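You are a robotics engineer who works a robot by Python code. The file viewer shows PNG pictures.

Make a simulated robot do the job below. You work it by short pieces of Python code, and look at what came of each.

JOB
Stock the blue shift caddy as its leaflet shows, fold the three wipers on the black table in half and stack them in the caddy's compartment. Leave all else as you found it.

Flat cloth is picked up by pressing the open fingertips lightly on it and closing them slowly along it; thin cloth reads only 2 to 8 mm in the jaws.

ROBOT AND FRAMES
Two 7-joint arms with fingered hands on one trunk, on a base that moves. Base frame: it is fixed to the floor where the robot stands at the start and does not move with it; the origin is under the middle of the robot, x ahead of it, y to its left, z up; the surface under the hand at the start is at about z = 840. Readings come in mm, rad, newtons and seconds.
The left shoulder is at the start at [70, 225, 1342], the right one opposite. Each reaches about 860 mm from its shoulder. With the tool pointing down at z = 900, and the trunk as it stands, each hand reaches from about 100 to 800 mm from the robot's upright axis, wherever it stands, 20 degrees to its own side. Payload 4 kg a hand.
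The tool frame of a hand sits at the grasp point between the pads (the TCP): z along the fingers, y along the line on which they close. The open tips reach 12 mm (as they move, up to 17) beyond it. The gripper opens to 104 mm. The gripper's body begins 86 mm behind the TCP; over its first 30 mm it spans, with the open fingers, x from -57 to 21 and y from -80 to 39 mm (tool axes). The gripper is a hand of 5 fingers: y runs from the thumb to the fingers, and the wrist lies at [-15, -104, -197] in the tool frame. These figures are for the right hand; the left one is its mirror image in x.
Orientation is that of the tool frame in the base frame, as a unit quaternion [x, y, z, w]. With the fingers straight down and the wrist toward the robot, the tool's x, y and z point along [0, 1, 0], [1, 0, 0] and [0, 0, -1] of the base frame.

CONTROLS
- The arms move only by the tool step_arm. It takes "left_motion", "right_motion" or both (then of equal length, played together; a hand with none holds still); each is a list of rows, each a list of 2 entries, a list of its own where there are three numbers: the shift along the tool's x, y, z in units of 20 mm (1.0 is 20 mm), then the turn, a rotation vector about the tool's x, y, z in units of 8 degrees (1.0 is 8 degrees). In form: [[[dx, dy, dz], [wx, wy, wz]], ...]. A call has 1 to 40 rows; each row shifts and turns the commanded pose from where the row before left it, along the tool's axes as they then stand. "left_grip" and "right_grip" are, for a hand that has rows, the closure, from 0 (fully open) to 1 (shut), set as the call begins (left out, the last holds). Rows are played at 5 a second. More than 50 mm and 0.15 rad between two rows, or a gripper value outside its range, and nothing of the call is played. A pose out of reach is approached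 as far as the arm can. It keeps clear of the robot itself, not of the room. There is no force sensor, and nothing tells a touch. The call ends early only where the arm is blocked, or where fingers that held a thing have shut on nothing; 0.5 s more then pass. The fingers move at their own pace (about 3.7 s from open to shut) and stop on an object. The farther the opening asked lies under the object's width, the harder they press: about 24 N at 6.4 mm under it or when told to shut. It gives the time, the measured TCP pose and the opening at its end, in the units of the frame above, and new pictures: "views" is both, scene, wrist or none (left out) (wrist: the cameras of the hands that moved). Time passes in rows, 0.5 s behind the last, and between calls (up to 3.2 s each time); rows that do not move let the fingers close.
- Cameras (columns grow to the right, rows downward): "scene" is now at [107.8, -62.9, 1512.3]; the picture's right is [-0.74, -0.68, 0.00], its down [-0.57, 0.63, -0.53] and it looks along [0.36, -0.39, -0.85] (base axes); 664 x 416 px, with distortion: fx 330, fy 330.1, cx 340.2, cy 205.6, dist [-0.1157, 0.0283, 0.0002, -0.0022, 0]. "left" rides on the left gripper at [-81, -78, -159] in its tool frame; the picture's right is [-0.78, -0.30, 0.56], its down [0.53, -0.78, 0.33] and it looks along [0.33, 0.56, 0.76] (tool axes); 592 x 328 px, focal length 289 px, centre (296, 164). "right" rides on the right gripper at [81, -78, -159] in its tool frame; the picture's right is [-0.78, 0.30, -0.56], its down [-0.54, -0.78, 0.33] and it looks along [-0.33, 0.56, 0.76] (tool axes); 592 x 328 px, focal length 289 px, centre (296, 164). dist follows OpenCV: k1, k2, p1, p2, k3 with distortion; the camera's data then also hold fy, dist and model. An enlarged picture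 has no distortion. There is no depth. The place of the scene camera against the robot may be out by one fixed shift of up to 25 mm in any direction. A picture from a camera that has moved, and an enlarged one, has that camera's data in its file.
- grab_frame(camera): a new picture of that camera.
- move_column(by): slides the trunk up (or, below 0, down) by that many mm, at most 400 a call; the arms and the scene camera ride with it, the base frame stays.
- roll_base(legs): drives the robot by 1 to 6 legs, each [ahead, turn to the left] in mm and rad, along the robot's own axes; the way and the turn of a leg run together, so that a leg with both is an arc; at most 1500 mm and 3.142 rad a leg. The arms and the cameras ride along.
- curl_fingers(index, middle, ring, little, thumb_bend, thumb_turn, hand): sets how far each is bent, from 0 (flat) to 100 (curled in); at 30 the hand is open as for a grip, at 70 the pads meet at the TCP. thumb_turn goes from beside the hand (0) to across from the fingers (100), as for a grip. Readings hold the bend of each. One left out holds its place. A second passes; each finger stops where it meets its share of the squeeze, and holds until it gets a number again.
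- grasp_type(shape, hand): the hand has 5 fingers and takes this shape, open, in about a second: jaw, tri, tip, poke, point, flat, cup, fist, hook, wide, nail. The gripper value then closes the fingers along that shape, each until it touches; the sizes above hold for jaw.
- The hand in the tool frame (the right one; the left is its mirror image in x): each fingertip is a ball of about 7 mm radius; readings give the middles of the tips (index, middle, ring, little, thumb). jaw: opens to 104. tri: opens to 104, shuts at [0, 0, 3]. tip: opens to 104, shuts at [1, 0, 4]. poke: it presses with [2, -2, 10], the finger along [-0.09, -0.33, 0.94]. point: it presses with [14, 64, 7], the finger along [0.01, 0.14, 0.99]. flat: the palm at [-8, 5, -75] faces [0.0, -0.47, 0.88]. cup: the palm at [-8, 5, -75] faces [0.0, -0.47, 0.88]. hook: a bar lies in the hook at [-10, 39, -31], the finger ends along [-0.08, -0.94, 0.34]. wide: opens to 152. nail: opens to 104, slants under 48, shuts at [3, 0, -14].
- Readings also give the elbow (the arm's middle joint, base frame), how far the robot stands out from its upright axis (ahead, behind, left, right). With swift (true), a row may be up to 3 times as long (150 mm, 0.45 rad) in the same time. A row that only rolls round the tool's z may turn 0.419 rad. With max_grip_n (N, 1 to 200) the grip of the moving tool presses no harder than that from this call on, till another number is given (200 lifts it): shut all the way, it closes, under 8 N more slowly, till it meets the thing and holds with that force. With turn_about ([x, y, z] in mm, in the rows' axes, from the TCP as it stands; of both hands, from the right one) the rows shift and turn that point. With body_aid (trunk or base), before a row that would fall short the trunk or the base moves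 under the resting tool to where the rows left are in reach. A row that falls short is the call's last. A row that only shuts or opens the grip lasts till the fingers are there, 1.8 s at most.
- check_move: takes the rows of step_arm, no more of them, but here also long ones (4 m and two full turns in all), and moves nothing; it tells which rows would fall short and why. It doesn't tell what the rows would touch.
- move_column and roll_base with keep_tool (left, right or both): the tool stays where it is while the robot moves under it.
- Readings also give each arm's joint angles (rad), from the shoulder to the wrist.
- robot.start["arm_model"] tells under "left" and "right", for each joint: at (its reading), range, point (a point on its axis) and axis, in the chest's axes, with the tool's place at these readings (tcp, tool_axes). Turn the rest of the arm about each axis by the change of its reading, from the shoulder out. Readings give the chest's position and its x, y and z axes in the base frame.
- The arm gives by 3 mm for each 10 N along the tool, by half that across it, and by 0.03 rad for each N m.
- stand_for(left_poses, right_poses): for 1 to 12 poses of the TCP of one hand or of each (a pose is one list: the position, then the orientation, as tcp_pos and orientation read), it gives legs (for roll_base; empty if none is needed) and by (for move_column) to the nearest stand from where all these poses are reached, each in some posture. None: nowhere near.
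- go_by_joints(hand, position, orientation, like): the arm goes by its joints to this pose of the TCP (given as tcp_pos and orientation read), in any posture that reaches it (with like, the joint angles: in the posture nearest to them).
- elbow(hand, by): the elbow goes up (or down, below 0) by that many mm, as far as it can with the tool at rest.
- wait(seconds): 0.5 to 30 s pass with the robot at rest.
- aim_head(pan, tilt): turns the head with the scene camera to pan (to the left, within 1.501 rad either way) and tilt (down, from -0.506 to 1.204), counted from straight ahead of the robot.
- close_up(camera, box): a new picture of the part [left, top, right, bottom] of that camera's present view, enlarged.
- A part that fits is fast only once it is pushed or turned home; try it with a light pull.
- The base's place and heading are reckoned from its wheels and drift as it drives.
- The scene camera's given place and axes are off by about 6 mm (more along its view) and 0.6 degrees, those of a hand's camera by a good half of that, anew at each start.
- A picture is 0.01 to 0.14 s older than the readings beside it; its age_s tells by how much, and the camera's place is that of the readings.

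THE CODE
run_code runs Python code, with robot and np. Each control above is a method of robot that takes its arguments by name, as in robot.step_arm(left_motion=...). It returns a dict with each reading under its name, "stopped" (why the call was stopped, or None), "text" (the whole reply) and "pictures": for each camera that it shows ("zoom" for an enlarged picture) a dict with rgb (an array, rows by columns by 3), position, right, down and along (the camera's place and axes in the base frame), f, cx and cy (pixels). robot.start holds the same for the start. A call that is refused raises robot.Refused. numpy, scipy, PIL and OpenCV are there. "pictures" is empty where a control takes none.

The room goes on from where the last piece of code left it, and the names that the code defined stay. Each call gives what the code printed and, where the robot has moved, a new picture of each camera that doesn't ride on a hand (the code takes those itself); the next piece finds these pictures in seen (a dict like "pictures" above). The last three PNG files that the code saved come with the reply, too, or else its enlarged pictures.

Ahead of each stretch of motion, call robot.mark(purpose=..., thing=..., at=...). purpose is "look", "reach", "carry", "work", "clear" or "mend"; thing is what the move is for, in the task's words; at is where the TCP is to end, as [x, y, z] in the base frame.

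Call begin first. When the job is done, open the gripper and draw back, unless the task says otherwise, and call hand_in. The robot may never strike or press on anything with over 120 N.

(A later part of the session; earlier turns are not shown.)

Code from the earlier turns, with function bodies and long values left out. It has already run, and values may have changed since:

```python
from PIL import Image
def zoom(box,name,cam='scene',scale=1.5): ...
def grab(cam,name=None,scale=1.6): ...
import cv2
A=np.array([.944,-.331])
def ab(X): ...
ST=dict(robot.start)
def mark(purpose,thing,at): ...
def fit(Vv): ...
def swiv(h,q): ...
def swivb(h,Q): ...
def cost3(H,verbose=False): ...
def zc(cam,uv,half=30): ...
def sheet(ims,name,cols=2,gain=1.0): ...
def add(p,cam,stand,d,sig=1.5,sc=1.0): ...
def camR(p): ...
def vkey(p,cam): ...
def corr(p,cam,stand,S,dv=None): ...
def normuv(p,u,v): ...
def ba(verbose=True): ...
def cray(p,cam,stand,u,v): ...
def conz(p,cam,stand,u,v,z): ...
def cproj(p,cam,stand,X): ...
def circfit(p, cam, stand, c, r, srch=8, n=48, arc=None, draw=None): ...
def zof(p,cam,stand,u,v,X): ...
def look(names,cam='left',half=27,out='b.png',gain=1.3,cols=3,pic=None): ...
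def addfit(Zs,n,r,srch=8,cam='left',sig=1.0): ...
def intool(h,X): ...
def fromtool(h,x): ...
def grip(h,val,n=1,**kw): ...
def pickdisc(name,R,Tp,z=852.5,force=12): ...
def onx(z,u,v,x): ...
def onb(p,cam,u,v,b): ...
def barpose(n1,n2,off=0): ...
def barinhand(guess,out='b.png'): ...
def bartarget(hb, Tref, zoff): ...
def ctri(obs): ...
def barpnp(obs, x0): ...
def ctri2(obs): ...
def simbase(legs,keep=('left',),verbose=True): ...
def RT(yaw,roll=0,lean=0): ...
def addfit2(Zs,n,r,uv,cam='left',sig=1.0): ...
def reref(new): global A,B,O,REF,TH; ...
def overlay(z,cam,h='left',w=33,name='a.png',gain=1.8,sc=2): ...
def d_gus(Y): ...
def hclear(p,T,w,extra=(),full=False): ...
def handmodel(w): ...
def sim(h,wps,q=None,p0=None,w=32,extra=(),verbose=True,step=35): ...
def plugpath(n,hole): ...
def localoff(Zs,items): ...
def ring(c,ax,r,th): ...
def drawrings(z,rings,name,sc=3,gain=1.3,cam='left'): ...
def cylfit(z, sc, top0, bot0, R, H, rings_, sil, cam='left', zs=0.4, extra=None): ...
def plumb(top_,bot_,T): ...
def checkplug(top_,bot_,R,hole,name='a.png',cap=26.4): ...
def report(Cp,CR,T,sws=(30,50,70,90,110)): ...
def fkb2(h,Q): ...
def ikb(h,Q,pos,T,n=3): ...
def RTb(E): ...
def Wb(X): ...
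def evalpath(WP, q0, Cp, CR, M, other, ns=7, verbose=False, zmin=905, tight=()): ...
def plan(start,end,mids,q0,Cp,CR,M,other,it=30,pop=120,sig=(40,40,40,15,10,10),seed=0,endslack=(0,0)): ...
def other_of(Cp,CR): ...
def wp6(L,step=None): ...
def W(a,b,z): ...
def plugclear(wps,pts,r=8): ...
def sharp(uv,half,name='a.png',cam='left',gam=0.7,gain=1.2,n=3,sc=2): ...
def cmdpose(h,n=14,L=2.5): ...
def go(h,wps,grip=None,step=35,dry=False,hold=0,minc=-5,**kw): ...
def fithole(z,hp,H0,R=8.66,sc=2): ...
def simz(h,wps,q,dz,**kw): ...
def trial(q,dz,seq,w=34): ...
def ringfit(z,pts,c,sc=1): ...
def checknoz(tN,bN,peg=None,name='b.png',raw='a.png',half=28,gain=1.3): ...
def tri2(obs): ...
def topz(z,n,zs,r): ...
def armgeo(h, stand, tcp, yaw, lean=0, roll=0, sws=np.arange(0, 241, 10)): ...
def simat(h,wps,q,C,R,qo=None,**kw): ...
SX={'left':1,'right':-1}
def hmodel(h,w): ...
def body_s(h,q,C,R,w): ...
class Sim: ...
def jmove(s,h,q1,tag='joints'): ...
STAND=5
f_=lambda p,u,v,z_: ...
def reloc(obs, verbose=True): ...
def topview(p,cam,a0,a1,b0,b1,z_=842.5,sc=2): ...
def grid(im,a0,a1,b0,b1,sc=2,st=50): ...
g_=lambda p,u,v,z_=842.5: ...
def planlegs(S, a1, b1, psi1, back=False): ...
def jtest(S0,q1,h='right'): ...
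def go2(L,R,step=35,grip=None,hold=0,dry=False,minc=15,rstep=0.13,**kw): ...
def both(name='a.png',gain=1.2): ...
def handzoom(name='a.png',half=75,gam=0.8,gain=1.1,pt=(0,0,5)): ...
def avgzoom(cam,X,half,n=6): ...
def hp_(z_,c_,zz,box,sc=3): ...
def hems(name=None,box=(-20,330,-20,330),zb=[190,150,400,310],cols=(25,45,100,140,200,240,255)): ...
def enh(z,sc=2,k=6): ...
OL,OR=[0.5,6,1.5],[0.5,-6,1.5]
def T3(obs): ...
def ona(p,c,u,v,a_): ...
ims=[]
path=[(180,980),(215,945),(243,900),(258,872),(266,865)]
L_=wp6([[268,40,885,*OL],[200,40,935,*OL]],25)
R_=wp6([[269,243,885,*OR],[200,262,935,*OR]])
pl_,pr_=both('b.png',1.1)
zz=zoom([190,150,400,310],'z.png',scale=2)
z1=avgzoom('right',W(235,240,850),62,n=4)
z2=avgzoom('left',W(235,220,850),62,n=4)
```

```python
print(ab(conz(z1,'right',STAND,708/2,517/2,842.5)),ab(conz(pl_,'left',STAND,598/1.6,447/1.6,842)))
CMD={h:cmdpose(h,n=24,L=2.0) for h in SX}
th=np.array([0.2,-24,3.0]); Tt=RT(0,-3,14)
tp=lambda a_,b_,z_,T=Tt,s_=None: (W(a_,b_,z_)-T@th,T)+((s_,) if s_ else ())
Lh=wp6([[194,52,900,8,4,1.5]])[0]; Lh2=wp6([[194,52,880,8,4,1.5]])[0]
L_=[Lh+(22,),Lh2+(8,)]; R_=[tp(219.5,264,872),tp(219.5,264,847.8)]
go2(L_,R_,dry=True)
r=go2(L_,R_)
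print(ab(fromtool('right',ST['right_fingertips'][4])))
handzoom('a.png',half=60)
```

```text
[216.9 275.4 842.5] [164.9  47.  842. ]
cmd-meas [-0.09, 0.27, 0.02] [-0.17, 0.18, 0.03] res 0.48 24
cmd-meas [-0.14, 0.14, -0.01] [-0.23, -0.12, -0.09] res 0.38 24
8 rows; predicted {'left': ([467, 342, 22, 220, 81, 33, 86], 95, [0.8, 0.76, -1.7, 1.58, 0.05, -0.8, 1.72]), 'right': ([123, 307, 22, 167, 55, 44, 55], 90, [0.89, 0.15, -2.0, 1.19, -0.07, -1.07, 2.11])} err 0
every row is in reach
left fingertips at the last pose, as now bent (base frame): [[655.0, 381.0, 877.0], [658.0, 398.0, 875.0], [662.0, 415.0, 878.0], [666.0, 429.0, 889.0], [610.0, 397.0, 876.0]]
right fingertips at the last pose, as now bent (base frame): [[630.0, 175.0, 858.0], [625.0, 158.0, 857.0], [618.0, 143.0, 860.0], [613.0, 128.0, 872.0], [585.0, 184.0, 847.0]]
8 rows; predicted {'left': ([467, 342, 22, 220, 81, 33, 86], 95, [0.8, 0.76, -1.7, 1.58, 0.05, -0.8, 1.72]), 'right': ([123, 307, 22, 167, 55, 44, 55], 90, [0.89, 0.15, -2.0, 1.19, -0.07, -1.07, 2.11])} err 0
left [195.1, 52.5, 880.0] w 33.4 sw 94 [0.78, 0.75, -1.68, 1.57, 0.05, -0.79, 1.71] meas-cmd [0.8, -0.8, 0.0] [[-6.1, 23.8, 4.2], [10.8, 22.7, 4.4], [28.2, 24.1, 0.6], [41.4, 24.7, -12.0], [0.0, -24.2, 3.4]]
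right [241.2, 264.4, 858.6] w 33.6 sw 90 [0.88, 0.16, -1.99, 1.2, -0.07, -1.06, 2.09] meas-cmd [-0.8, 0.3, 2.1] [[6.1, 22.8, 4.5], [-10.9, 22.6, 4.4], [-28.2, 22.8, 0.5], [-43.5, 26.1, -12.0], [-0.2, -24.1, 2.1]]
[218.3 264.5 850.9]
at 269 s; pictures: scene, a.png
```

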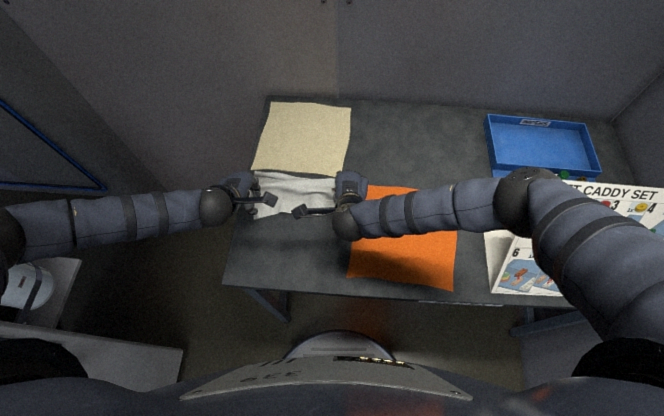

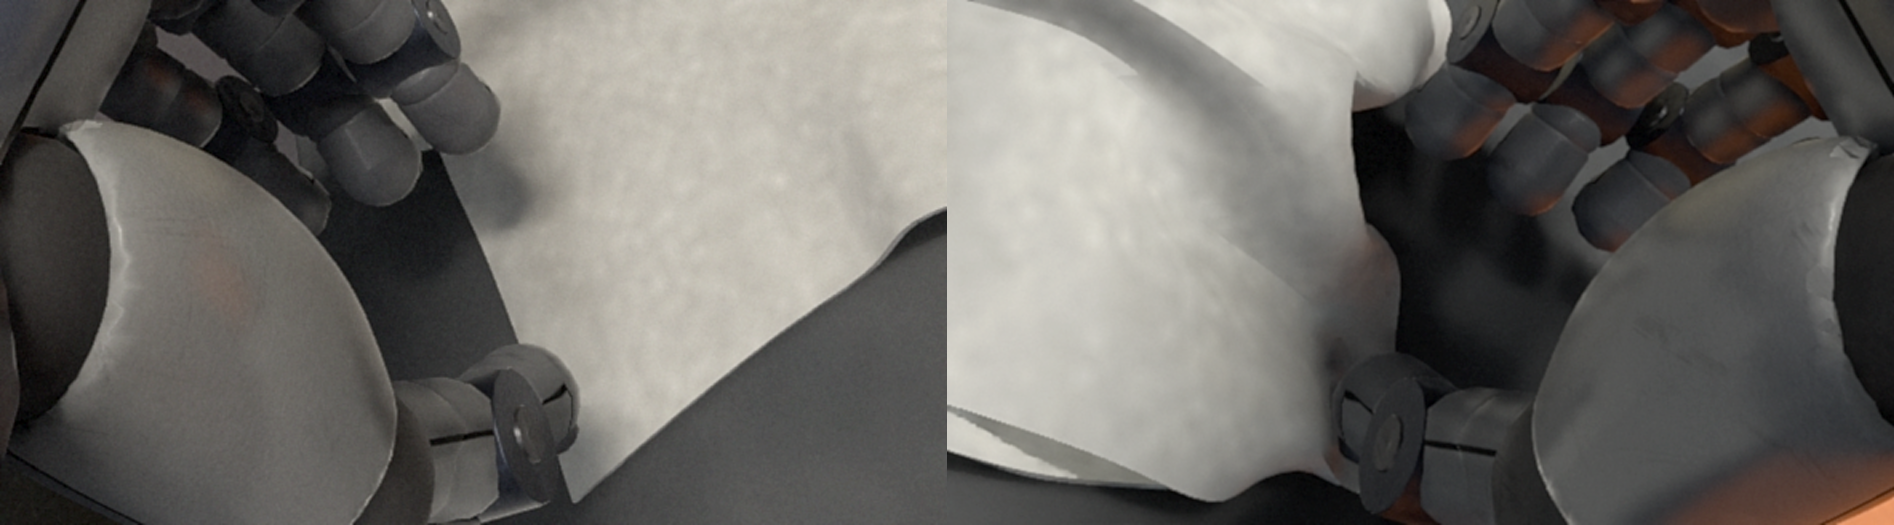

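```python
r=go('right',[tp(155,266,848.4,s_=10)],minc=10)
print(ab(fromtool('right',ST['right_fingertips'][4])))
pl_,pr_=both('a.png',1.2)
zz=zoom([190,150,400,310],'z.png',scale=2)
sheet([grid(topview(p,c,90,330,0,310,sc=2),90,330,0,310,sc=2) for p,c in ((pl_,'left'),(zz,'scene'),(pr_,'right'))],'c.png',cols=3,gain=1.2)
```

```text
predict right 7 rows; leaflet (116, 'upper') wall (317, 'fing') err 0 elbow [  37.  540. 1208.] [0.83, 0.2, -2.02, 1.37, -0.15, -1.24, 2.14]
right abz [177.8 266.2 858.3] yaw 0.0 tilt 14.1 w 32.9 q [0.84, 0.2, -2.03, 1.38, -0.14, -1.24, 2.15] ((116, 'upper'), (373, 'fing'), array([  41.,  540., 1211.])) chest z 1436.3
meas-cmd [0.2, 0.0, 1.2]
[154.4 266.8 849.4]
at 271 s; pictures: scene, a.png, z.png, c.png
```

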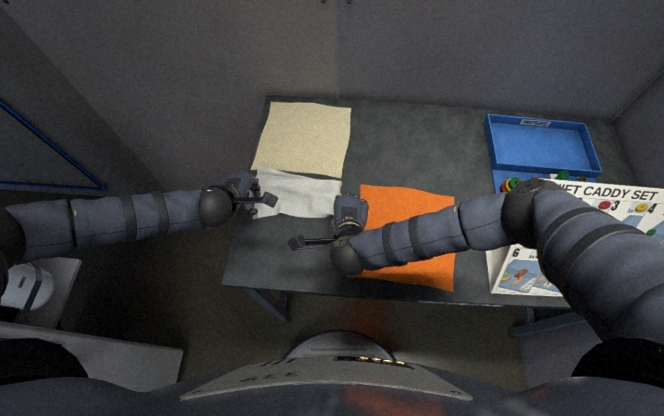

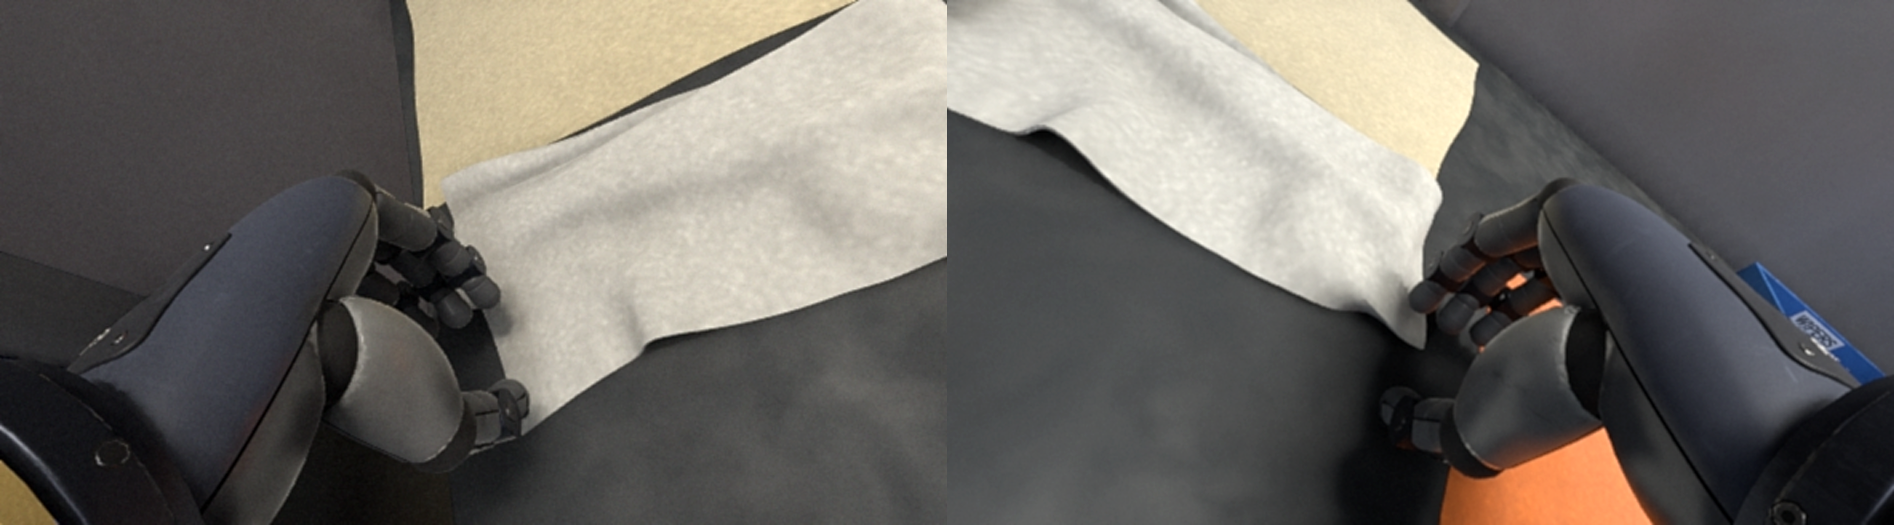

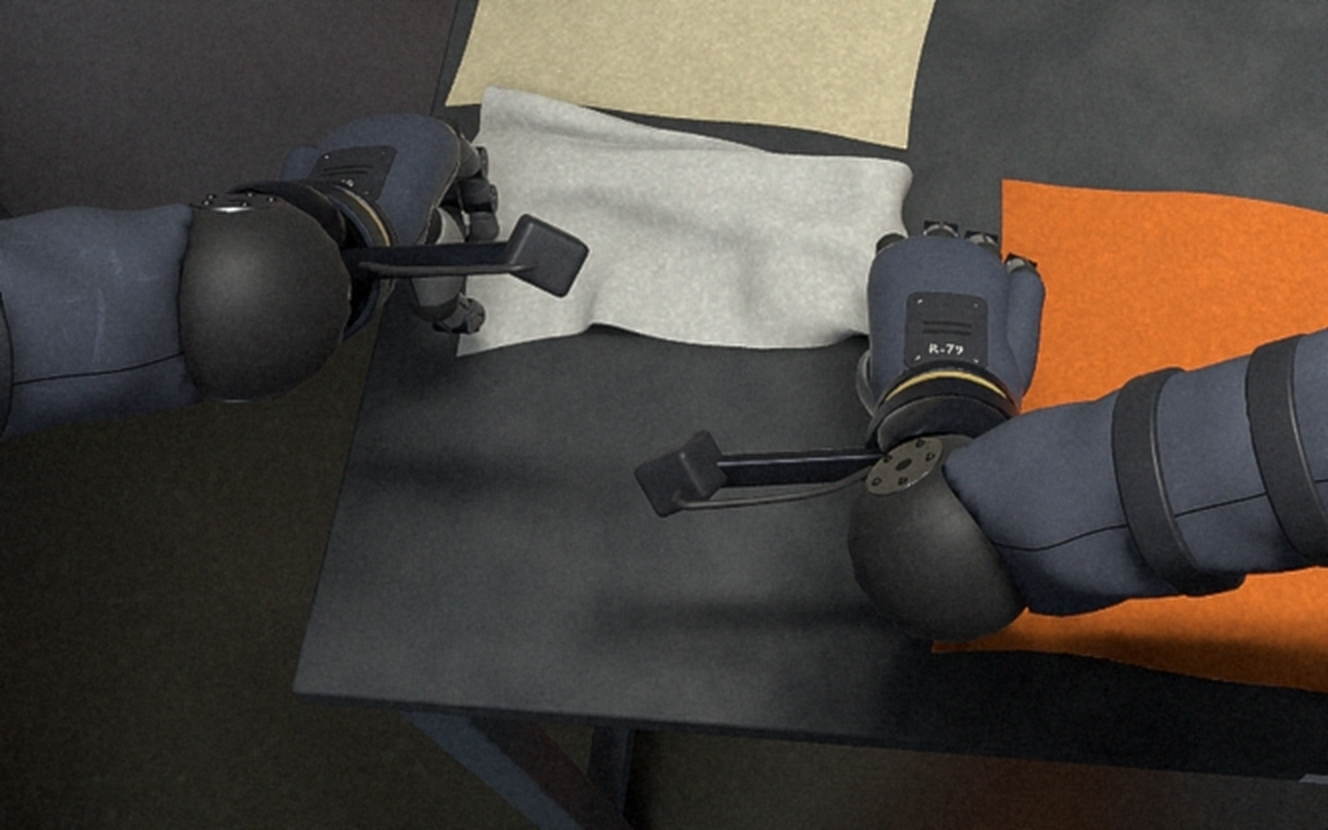

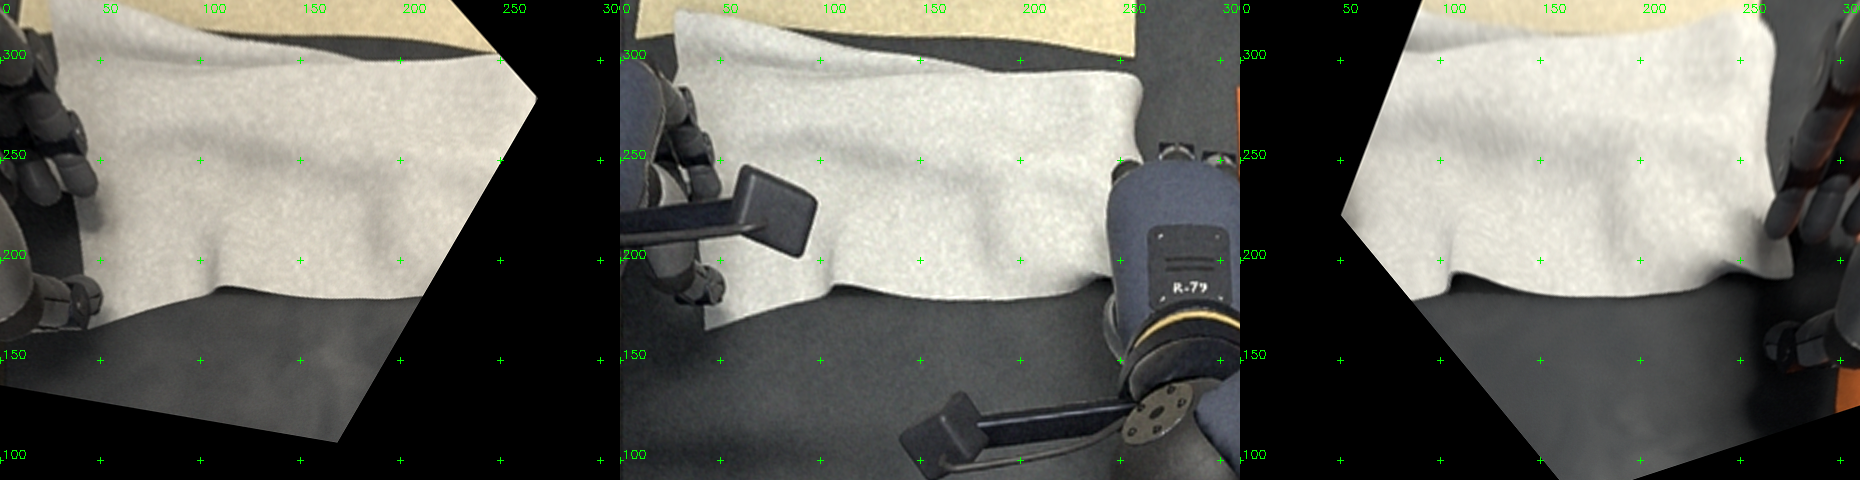

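```python
z1=avgzoom('right',W(215,255,846),45,n=6); Image.fromarray(cv2.resize(np.clip((z1['rgb']/255)**0.55*255*1.15,0,255).astype('uint8'),None,fx=2,fy=2,interpolation=cv2.INTER_CUBIC)).save('a.png')
z2=avgzoom('right',W(230,200,846),90,n=6); z4=avgzoom('left',W(230,170,846),90,n=6); z3=avgzoom('scene',W(230,170,846),45,n=8)
box=(165,310,20,290); zs=np.arange(838,875,1.0)
def stereo(za,ca,zb,cb,box,zs,k=(31,31),sc=3):
    sc_=[]
    for zz_ in zs:
        a_,b_=hp_(za,ca,zz_,box,sc),hp_(zb,cb,zz_,box,sc); best=None
        for da in (-2,0,2):
            bb=np.roll(b_,da,0); c_=cv2.blur(a_*bb,k)/np.sqrt(cv2.blur(a_*a_,k)*cv2.blur(bb*bb,k)+1e-3); best=c_ if best is None else np.maximum(best,c_)
        sc_.append(best)
    sc_=np.array(sc_); return zs[sc_.argmax(0)],sc_.max(0)
Hm,Cm=stereo(z2,'right',z3,'scene',box,zs)
print('b   ',[round(box[2]+j/3) for j in range(360,810,30)])
for i in range(15,435,24): print(round(box[1]-i/3),' '.join('%3s'%(int(Hm[i,j]-841) if Cm[i,j]>0.6 else '.') for j in range(360,810,30)))
```

```text
b    [140, 150, 160, 170, 180, 190, 200, 210, 220, 230, 240, 250, 260, 270, 280]
305   .   .   .   .   .   .   .   .   .   .   .   .   .   .   .
297   .   .   .   .   .   .   .   .   .   .   .   .   .   .   .
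289   .  19  19  19   .   .   .   .   .   .   .   .   .   .   .
281   .  20  20  21  21   .   .   .   .   .   .   .  21   .   .
273   .   .   .  22   .   .   .  24   .   .  -2   .   .   .   .
265   .   .   .   .   .   .   .  23   .  27  31   .   .   .   .
257   .   .   .   .   .   .   .   .  22  24  25  26   .   .   .
249   .   .   .   .   .   .   .   .   .   .  25  24   .   .   .
241   .   .   .   .   .   .   .   .   .   .   .   .   .   .   .
233   .   .   .   .   .   .  28   .  28  28  27   .   .   .   .
225   .   .   .   .   .  23   .  28  23  26  25   .   .   .   .
217   .   .   .   .  14   .  24  23  20  20  29   .   .   .   .
209   .   .   .   .   .   .  24  22  20  18  18   .   .   .   .
201   .   .   .   .   .  18  21  22  21  19  19   .   .   .   .
193   .   .   .   .   .  16  19  21  20  20  18   .   .   .   .
185   8   .   .   .   5  13  15  18  17  21  18   .   .   .   .
177  12   .   .   6   9  11  12  13  11  10   .   .   .   .   .
169   .   .   .   .   .   .   .   .   .  32   .   .   .   .   .
at 271 s; pictures: a.png
```

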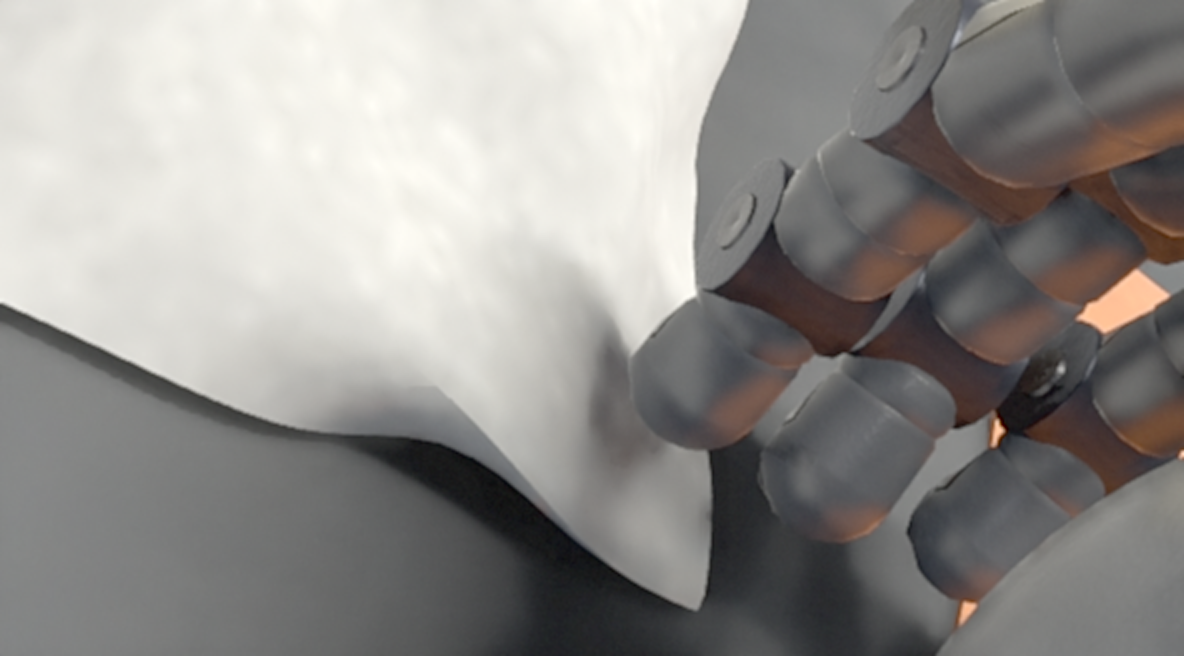

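```python
zr1=z1; zr1b=z2
r=go('right',[tp(155,266,858,s_=10)]+wp6([[190,263,893,8,-3,1.5]],18),minc=10)
z1=avgzoom('right',W(215,250,850),55,n=6); Image.fromarray(cv2.resize(np.clip((z1['rgb']/255)**0.55*255*1.15,0,255).astype('uint8'),None,fx=2,fy=2,interpolation=cv2.INTER_CUBIC)).save('a.png')
pl_,pr_=both('b.png',1.2)
```

```text
predict right 3 rows; leaflet (113, 'upper') wall (350, 'fing') err 0 elbow [  74.  563. 1257.] [1.01, 0.27, -2.0, 1.5, 0.19, -1.04, 1.89]
right abz [189.5 263.2 892.8] yaw 7.9 tilt 3.2 w 31.4 q [1.01, 0.27, -2.0, 1.5, 0.2, -1.04, 1.89] ((120, 'upper'), (350, 'fing'), array([  74.,  562., 1258.])) chest z 1436.6
meas-cmd [-0.5, -0.1, -0.2]
at 272 s; pictures: scene, a.png, b.png
```

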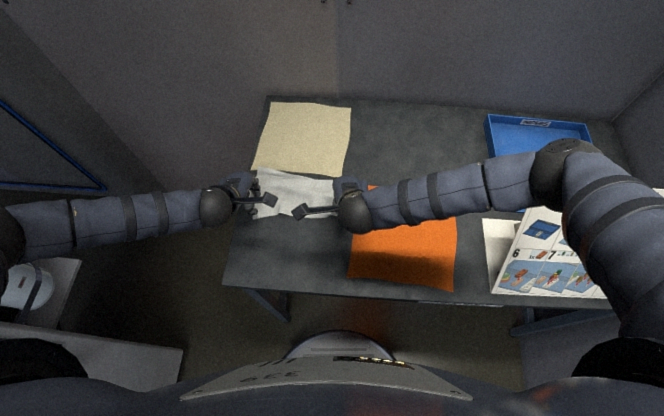

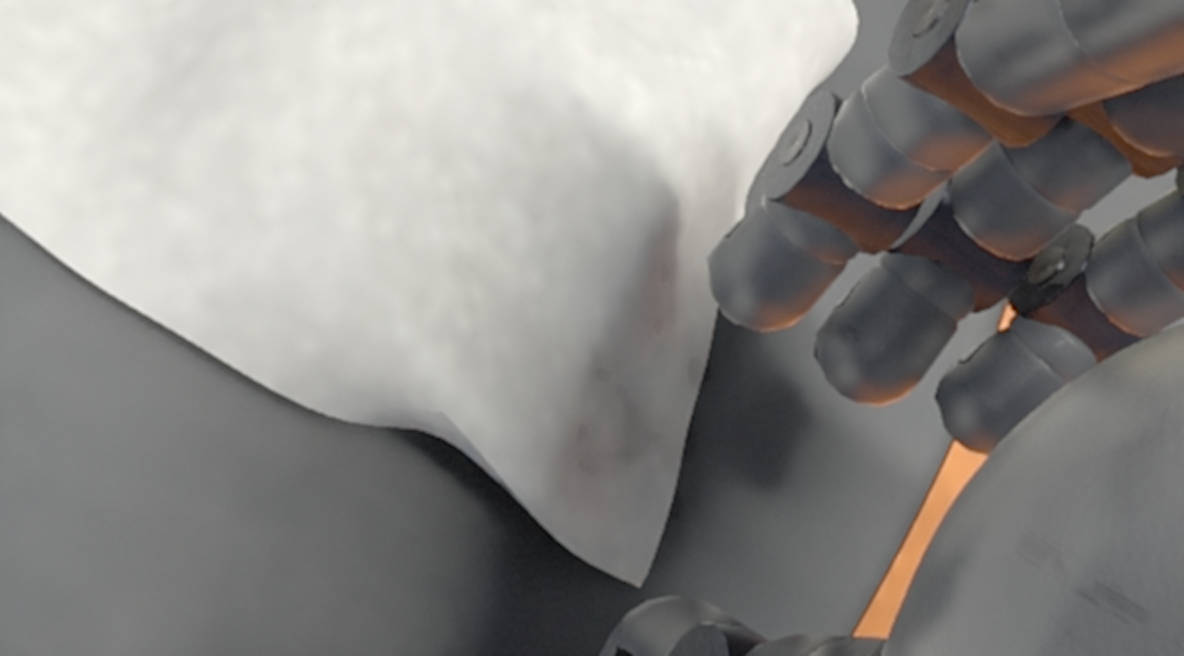

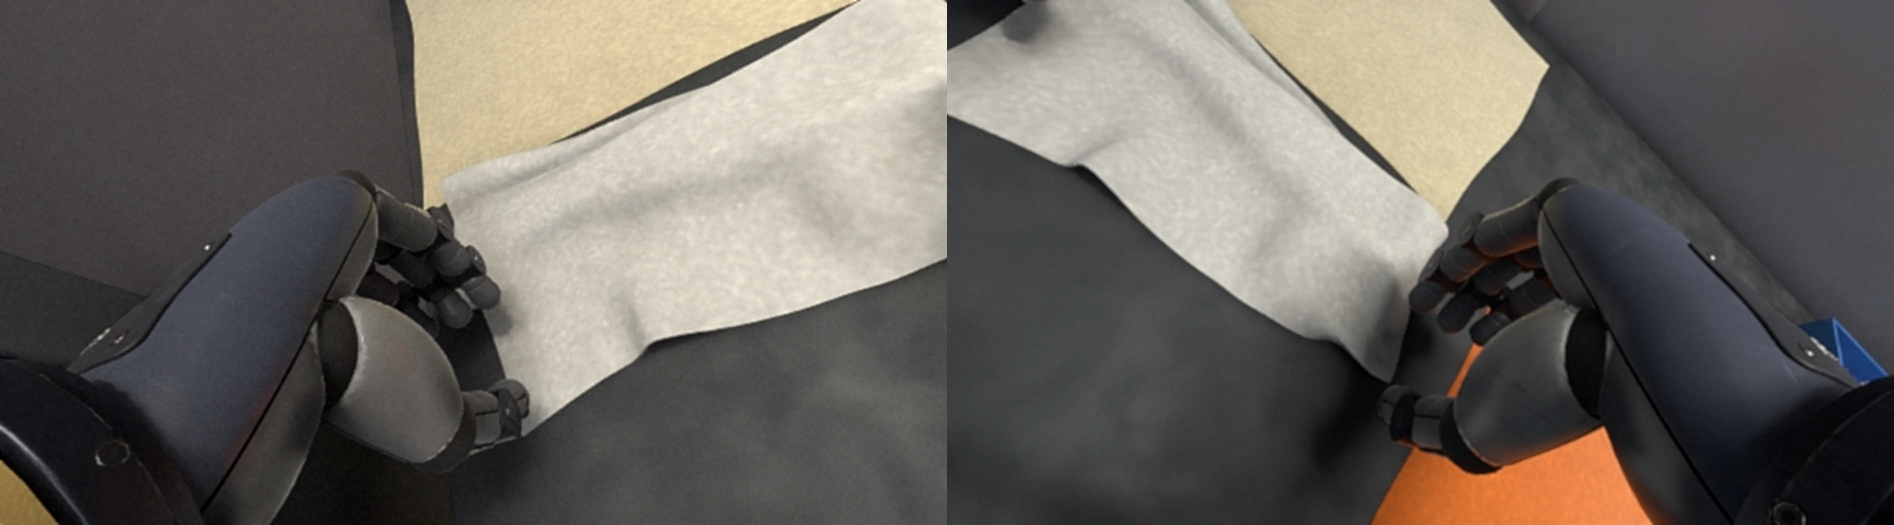

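```python
print('corner',T3([(zr1,'right',698/2,610/2),(z1,'right',641/2,586/2)]))
print('arch',T3([(zr1,'right',438/2,388/2),(z1,'right',445/2,412/2)]))
def hp2(z_,c_,zz,box,sc=3,thr=45):
    t=topview(z_,c_,*box,z_=zz,sc=sc); g=np.log(t.astype('float32').mean(2)+3)*100; m=(t.min(2)>thr).astype('float32')
    h_=cv2.GaussianBlur(g*m,(0,0),1.5)/np.maximum(cv2.GaussianBlur(m,(0,0),1.5),1e-3)-cv2.GaussianBlur(g*m,(0,0),5)/np.maximum(cv2.GaussianBlur(m,(0,0),5),1e-3); return np.clip(h_,-1.5,1.5)*cv2.erode(m,np.ones((7,7)))
def stereo(za,ca,zb,cb,box,zs,k=(37,37),sc=3):
    sc_=[]
    for zz_ in zs:
        a_,b_=hp2(za,ca,zz_,box,sc),hp2(zb,cb,zz_,box,sc); best=None
        for da in (-2,0,2):
            bb=np.roll(b_,da,1); c_=cv2.blur(a_*bb,k)/np.sqrt(cv2.blur(a_*a_,k)*cv2.blur(bb*bb,k)+1e-4); best=c_ if best is None else np.maximum(best,c_)
        sc_.append(best)
    sc_=np.array(sc_); return zs[sc_.argmax(0)],sc_.max(0)
box=(165,290,190,285)
Hm,Cm=stereo(zr1,'right',z1,'right',box,np.arange(838,876,1.0))
print('b  ',' '.join('%3d'%round(box[2]+j/3) for j in range(15,285,18)))
for i in range(15,375,21): print(round(box[1]-i/3),' '.join('%3s'%(int(Hm[i,j]-841) if Cm[i,j]>0.5 else '.') for j in range(15,285,18)))
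for zz_ in (843,850,857): print(zz_,[ab(conz(zr1,'right',STAND,u/2,v/2,zz_))[:2].round().tolist() for u,v in ((712,520),(708,452),(696,280),(697,150))],[ab(conz(z1,'right',STAND,u/2,v/2,zz_))[:2].round().tolist() for u,v in ((670,520),(690,430),(716,320),(745,210))])
```

```text
corner ([192.0, 277.0, 842.0], np.float64(0.0))
arch ([191.0, 239.0, 853.0], np.float64(0.2))
b   195 201 207 213 219 225 231 237 243 249 255 261 267 273 279
285   .   .   .   .   .   .   .   .   .   .   .   .   .  -2   .
278   .   .   .   .   .   .   .   .   .   .   .   .   .   .   .
271   .   .   .   .   .   .   .   .   .   .   5   7   9   .   .
264   .   .   .   .   .   .   .   .   .   .  11  11  10   .   .
257   .   .   .   .   .   .   .   .   .  18  16  12   7   .   .
250   .   .   .   .   .   .   .   .   .  21  21  16  10   .   .
243   .   .   .   .   .   .   .   .   .   .   .  24   .   .   .
236   .   .   .   .   .   .   .  20   .   .   .   .   4   .   .
229   .   .   .   .   .   .  21  21   .   .   .   5   4   .   .
222   .  -2   .  16  16  16  16  15   .   .   .   .  17   .   .
215   .   .  16  16  16  15  14  14  27   .   .   .  17   .   .
208  11  15  16  16  16  15  14  14  27   .   .   .   .   .   .
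201  14  14  14  16  16  15  14  14  13  12  11   .   .   .   .
194   9   8  13  12  12  15  14  13  11  11  11   .   .   .   .
187   9   8   5   3  10   9   9  11  11  10   8  29   .   .   .
180   .   2   2   3   3   .   .   .   .   .   .   .   .   .   .
173   .   .   1   0   0   .   .   .   .   .   .   .   .   .   .
166   .   .  11   .   0   .   .   .   .   .   .   .   .   .   .
843 [[203.0, 275.0], [211.0, 273.0], [233.0, 267.0], [253.0, 263.0]] [[202.0, 275.0], [216.0, 272.0], [233.0, 267.0], [252.0, 263.0]]
850 [[197.0, 272.0], [204.0, 270.0], [226.0, 264.0], [245.0, 260.0]] [[199.0, 273.0], [212.0, 270.0], [228.0, 265.0], [247.0, 261.0]]
857 [[190.0, 268.0], [198.0, 266.0], [218.0, 260.0], [236.0, 257.0]] [[195.0, 270.0], [208.0, 267.0], [224.0, 263.0], [242.0, 259.0]]
at 272 s; pictures: none, as the robot has not moved
```

```python
CMD={h:cmdpose(h,n=24,L=2.0) for h in SX}
PL,PRr=[195,60],[214,267]; OL,OR=[2,7,1],[2,2,1]
L_=wp6([[*PL,872,*OL]],14)+wp6([[*PL,857,*OL]],8); R_=wp6([[*PRr,872,*OR],[*PRr,856.5,*OR]])
go2(L_,R_,dry=True)
r=go2(L_,R_)
for h in SX: print(h,[ab(fromtool(h,t)).round(1).tolist() for t in ST[h+'_fingertips']])
handzoom('a.png',half=55,gam=0.65)
```

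```text
cmd-meas [-1.39, 0.12, 0.42] [0.09, -0.05, 0.05] res 0.50 24
cmd-meas [0.22, 0.12, -0.02] [0.08, -0.4, -0.04] res 0.37 24
5 rows; predicted {'left': ([472, 345, 10, 224, 87, 30, 98], 97, [0.77, 0.73, -1.69, 1.47, 0.02, -0.61, 1.69]), 'right': ([128, 326, 10, 180, 56, 40, 61], 92, [0.95, 0.15, -2.0, 1.25, 0.26, -1.05, 1.87])} err 0
every row is in reach
left fingertips at the last pose, as now bent (base frame): [[652.0, 371.0, 854.0], [657.0, 387.0, 852.0], [662.0, 404.0, 854.0], [668.0, 418.0, 864.0], [609.0, 391.0, 853.0]]
right fingertips at the last pose, as now bent (base frame): [[603.0, 182.0, 852.0], [598.0, 166.0, 853.0], [593.0, 150.0, 858.0], [592.0, 135.0, 870.0], [556.0, 191.0, 853.0]]
5 rows; predicted {'left': ([472, 345, 10, 224, 87, 30, 98], 97, [0.77, 0.73, -1.69, 1.47, 0.02, -0.61, 1.69]), 'right': ([128, 326, 10, 180, 56, 40, 61], 92, [0.95, 0.15, -2.0, 1.25, 0.26, -1.05, 1.87])} err 0
left [195.5, 59.9, 856.8] w 33.4 sw 98 [0.78, 0.73, -1.71, 1.47, 0.02, -0.61, 1.7] meas-cmd [0.5, -0.1, -0.2] [[-6.1, 23.8, 4.2], [10.8, 22.7, 4.4], [28.2, 24.1, 0.6], [41.4, 24.7, -12.0], [0.0, -24.2, 3.4]]
right [213.9, 266.8, 856.2] w 31.2 sw 91 [0.95, 0.16, -1.98, 1.25, 0.26, -1.05, 1.85] meas-cmd [-0.1, 0.3, -0.3] [[6.1, 22.8, 4.5], [-10.9, 22.6, 4.4], [-28.2, 22.8, 0.5], [-43.5, 26.1, -12.0], [-0.1, -22.6, 3.3]]
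left [[219.5, 65.7, 853.7], [217.9, 48.9, 851.5], [218.7, 31.2, 853.2], [218.6, 16.5, 864.1], [171.3, 61.1, 853.0]]
right [[236.5, 260.0, 851.8], [236.9, 277.0, 852.5], [237.7, 294.1, 857.0], [241.4, 308.8, 870.1], [191.3, 267.9, 852.6]]
at 273 s; pictures: scene, a.png
```

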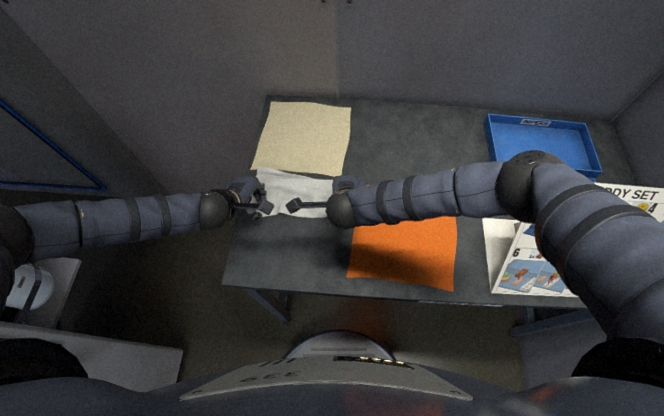

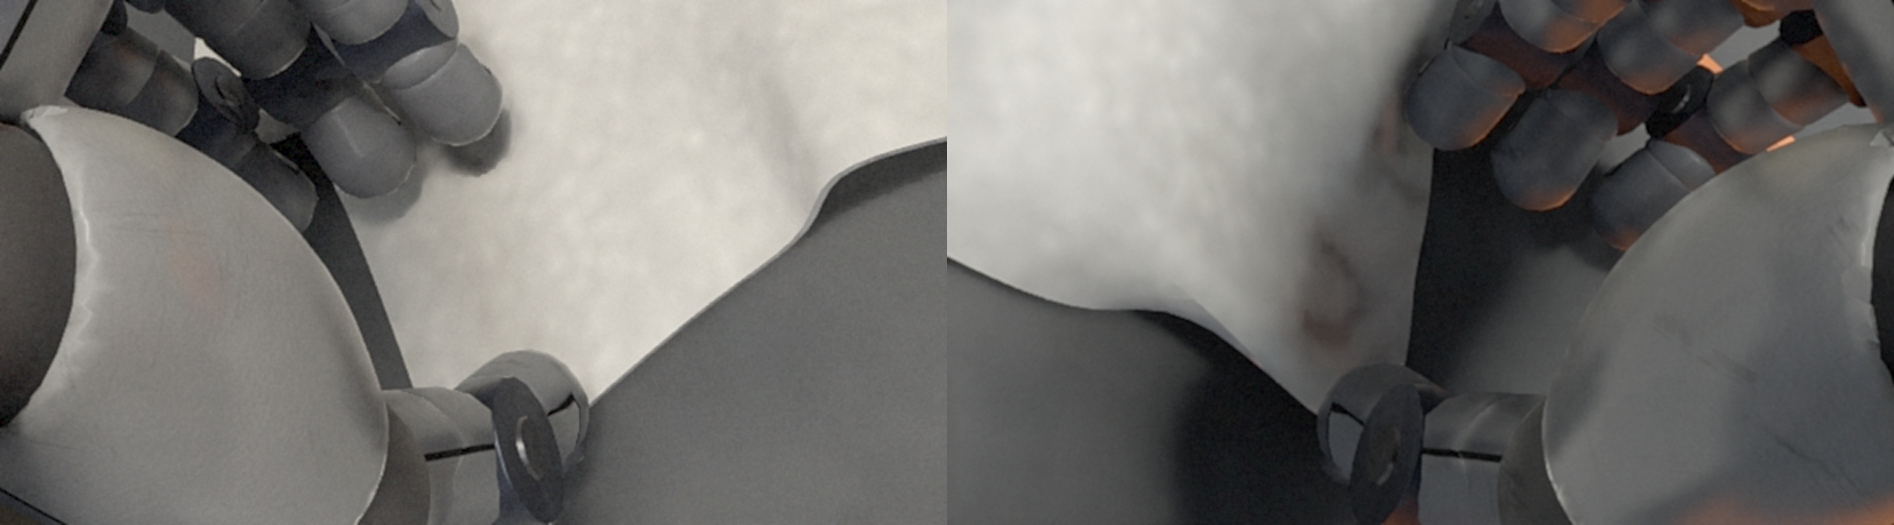

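```python
mark('work','white wiper',W(205,163,852))
PL,PRr=[197,60],[214.5,265.5]
L_=wp6([[*PL,852.2,*OL]],8); R_=wp6([[*PRr,851.4,*OR]])
r=go2(L_,R_,grip=1.0,hold=12,max_grip_n=7.5)
for h in SX: print(h,ST[h+'_bend'])
handzoom('a.png',half=55,gam=0.65); both('b.png',1.2);
```

```text
13 rows; predicted {'left': ([476, 351, 8, 227, 86, 30, 110], 98, [0.78, 0.72, -1.71, 1.45, 0.02, -0.6, 1.71]), 'right': ([131, 333, 8, 177, 55, 40, 66], 91, [0.94, 0.15, -1.98, 1.23, 0.25, -1.04, 1.86])} err 0
left [197.3, 59.7, 852.4] w 0.0 sw 98 [0.78, 0.72, -1.71, 1.44, 0.02, -0.6, 1.7] meas-cmd [0.4, 0.2, 0.2] [[-5.9, 2.1, 3.7], [11.0, 12.6, 3.2], [27.8, 4.0, 0.3], [43.2, 4.9, -12.3], [1.6, -4.2, 2.8]]
right [214.4, 265.4, 853.8] w 0.0 sw 90 [0.94, 0.15, -1.98, 1.24, 0.25, -1.05, 1.85] meas-cmd [-0.0, 0.1, 2.4] [[6.7, 7.3, 5.4], [-10.4, 0.8, 4.4], [-28.1, -0.4, 1.4], [-43.0, 1.8, -11.5], [-0.9, -6.1, 3.1]]
left [69.0, 66.0, 71.0, 71.0, 70.0, 100.0]
right [67.0, 72.0, 72.0, 72.0, 70.0, 100.0]
at 276 s; pictures: scene, a.png, b.png
```

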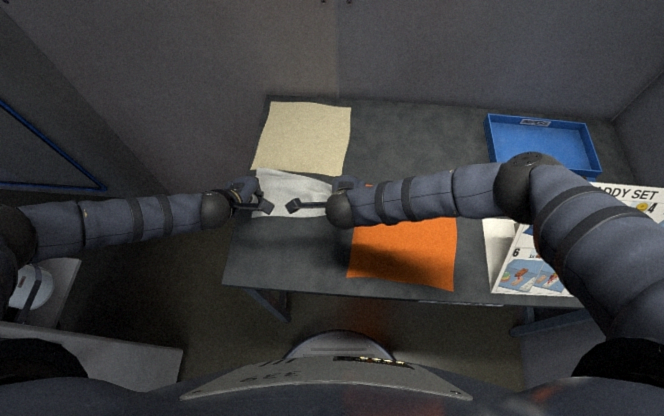

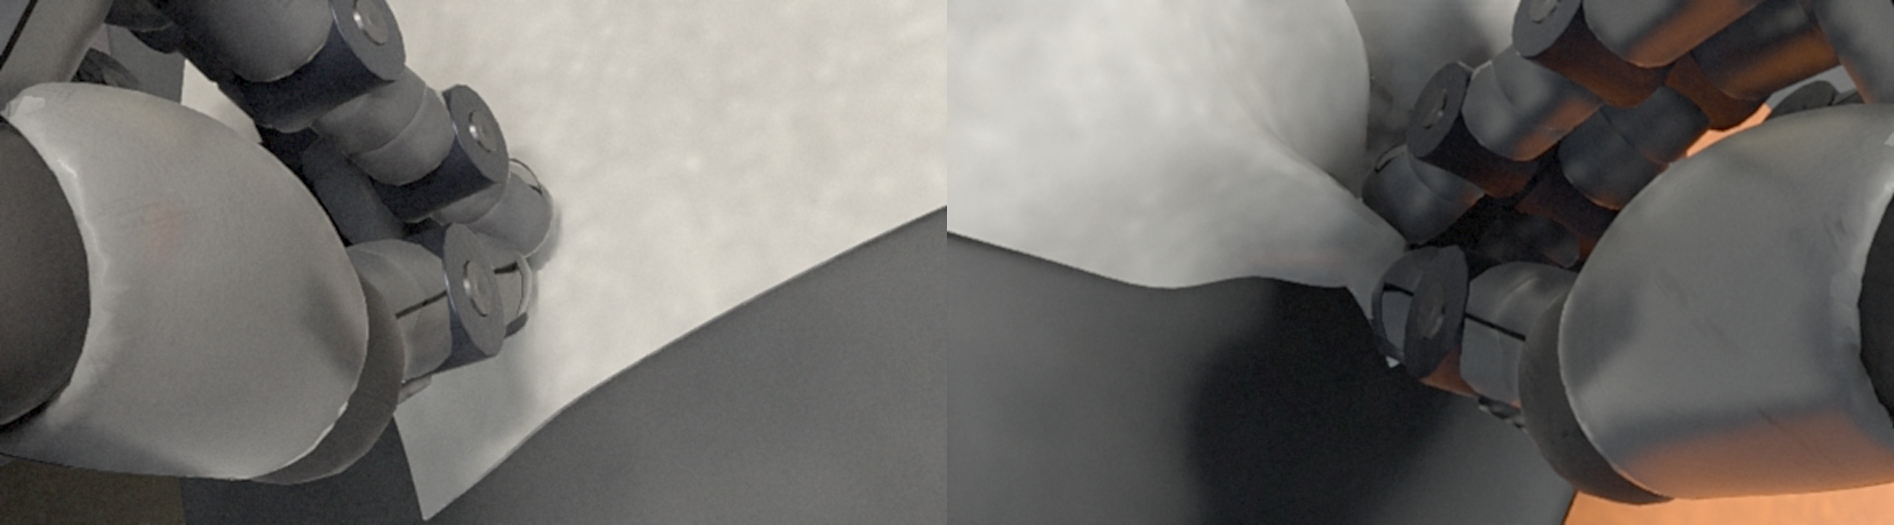

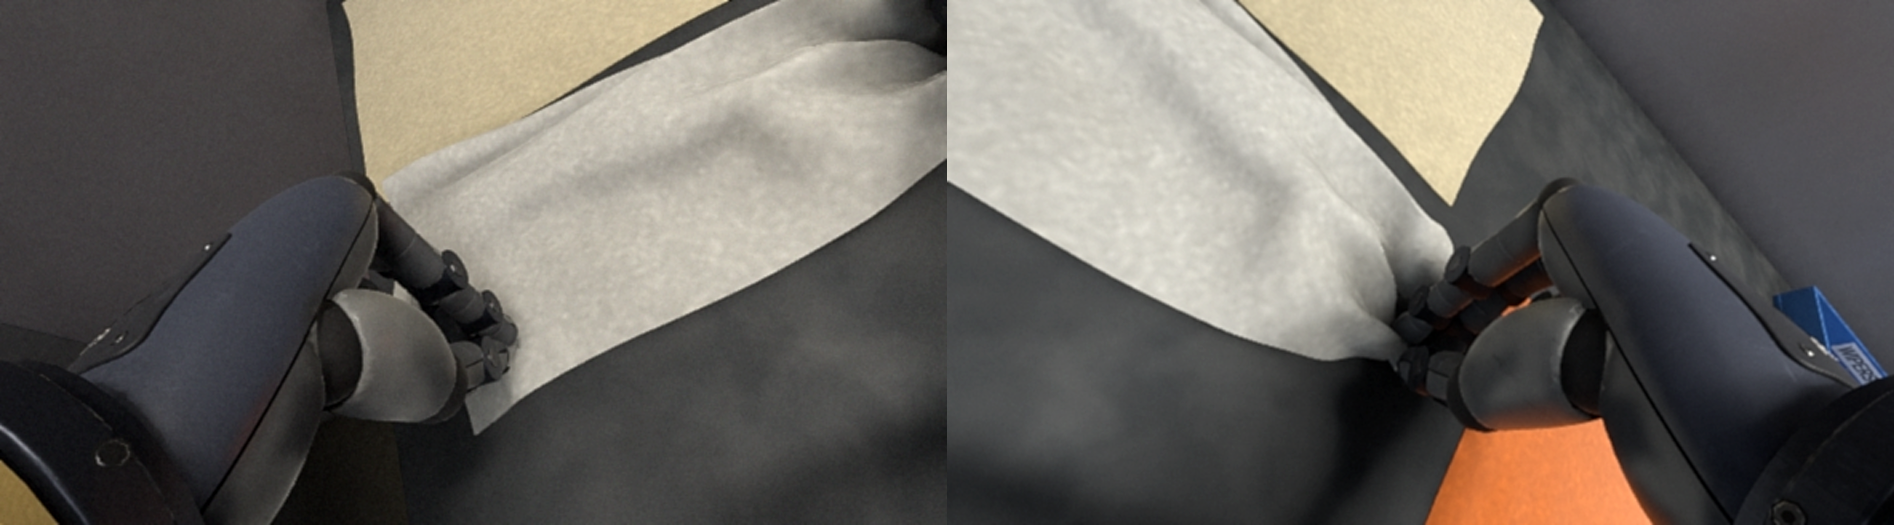

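```python
import inspect
handzoom('a.png',half=70)
ps=grab('scene'); 
from PIL import Image
tv=topview(ps,'scene',60,600,-20,600,sc=1.6)
Image.fromarray(np.clip(tv*1.3,0,255).astype('uint8')).save('b.png')
pl_,pr_=both('c.png')
print(ST['left_fingertips'],ST['right_fingertips'])
```

```text
[[-5.9, 2.1, 3.7], [11.0, 12.6, 3.2], [27.8, 4.0, 0.3], [43.2, 4.9, -12.3], [1.6, -4.2, 2.8]] [[6.7, 7.3, 5.4], [-10.4, 0.8, 4.4], [-28.1, -0.4, 1.4], [-43.0, 1.8, -11.5], [-0.9, -6.1, 3.1]]
at 276 s; pictures: a.png, b.png, c.png
```

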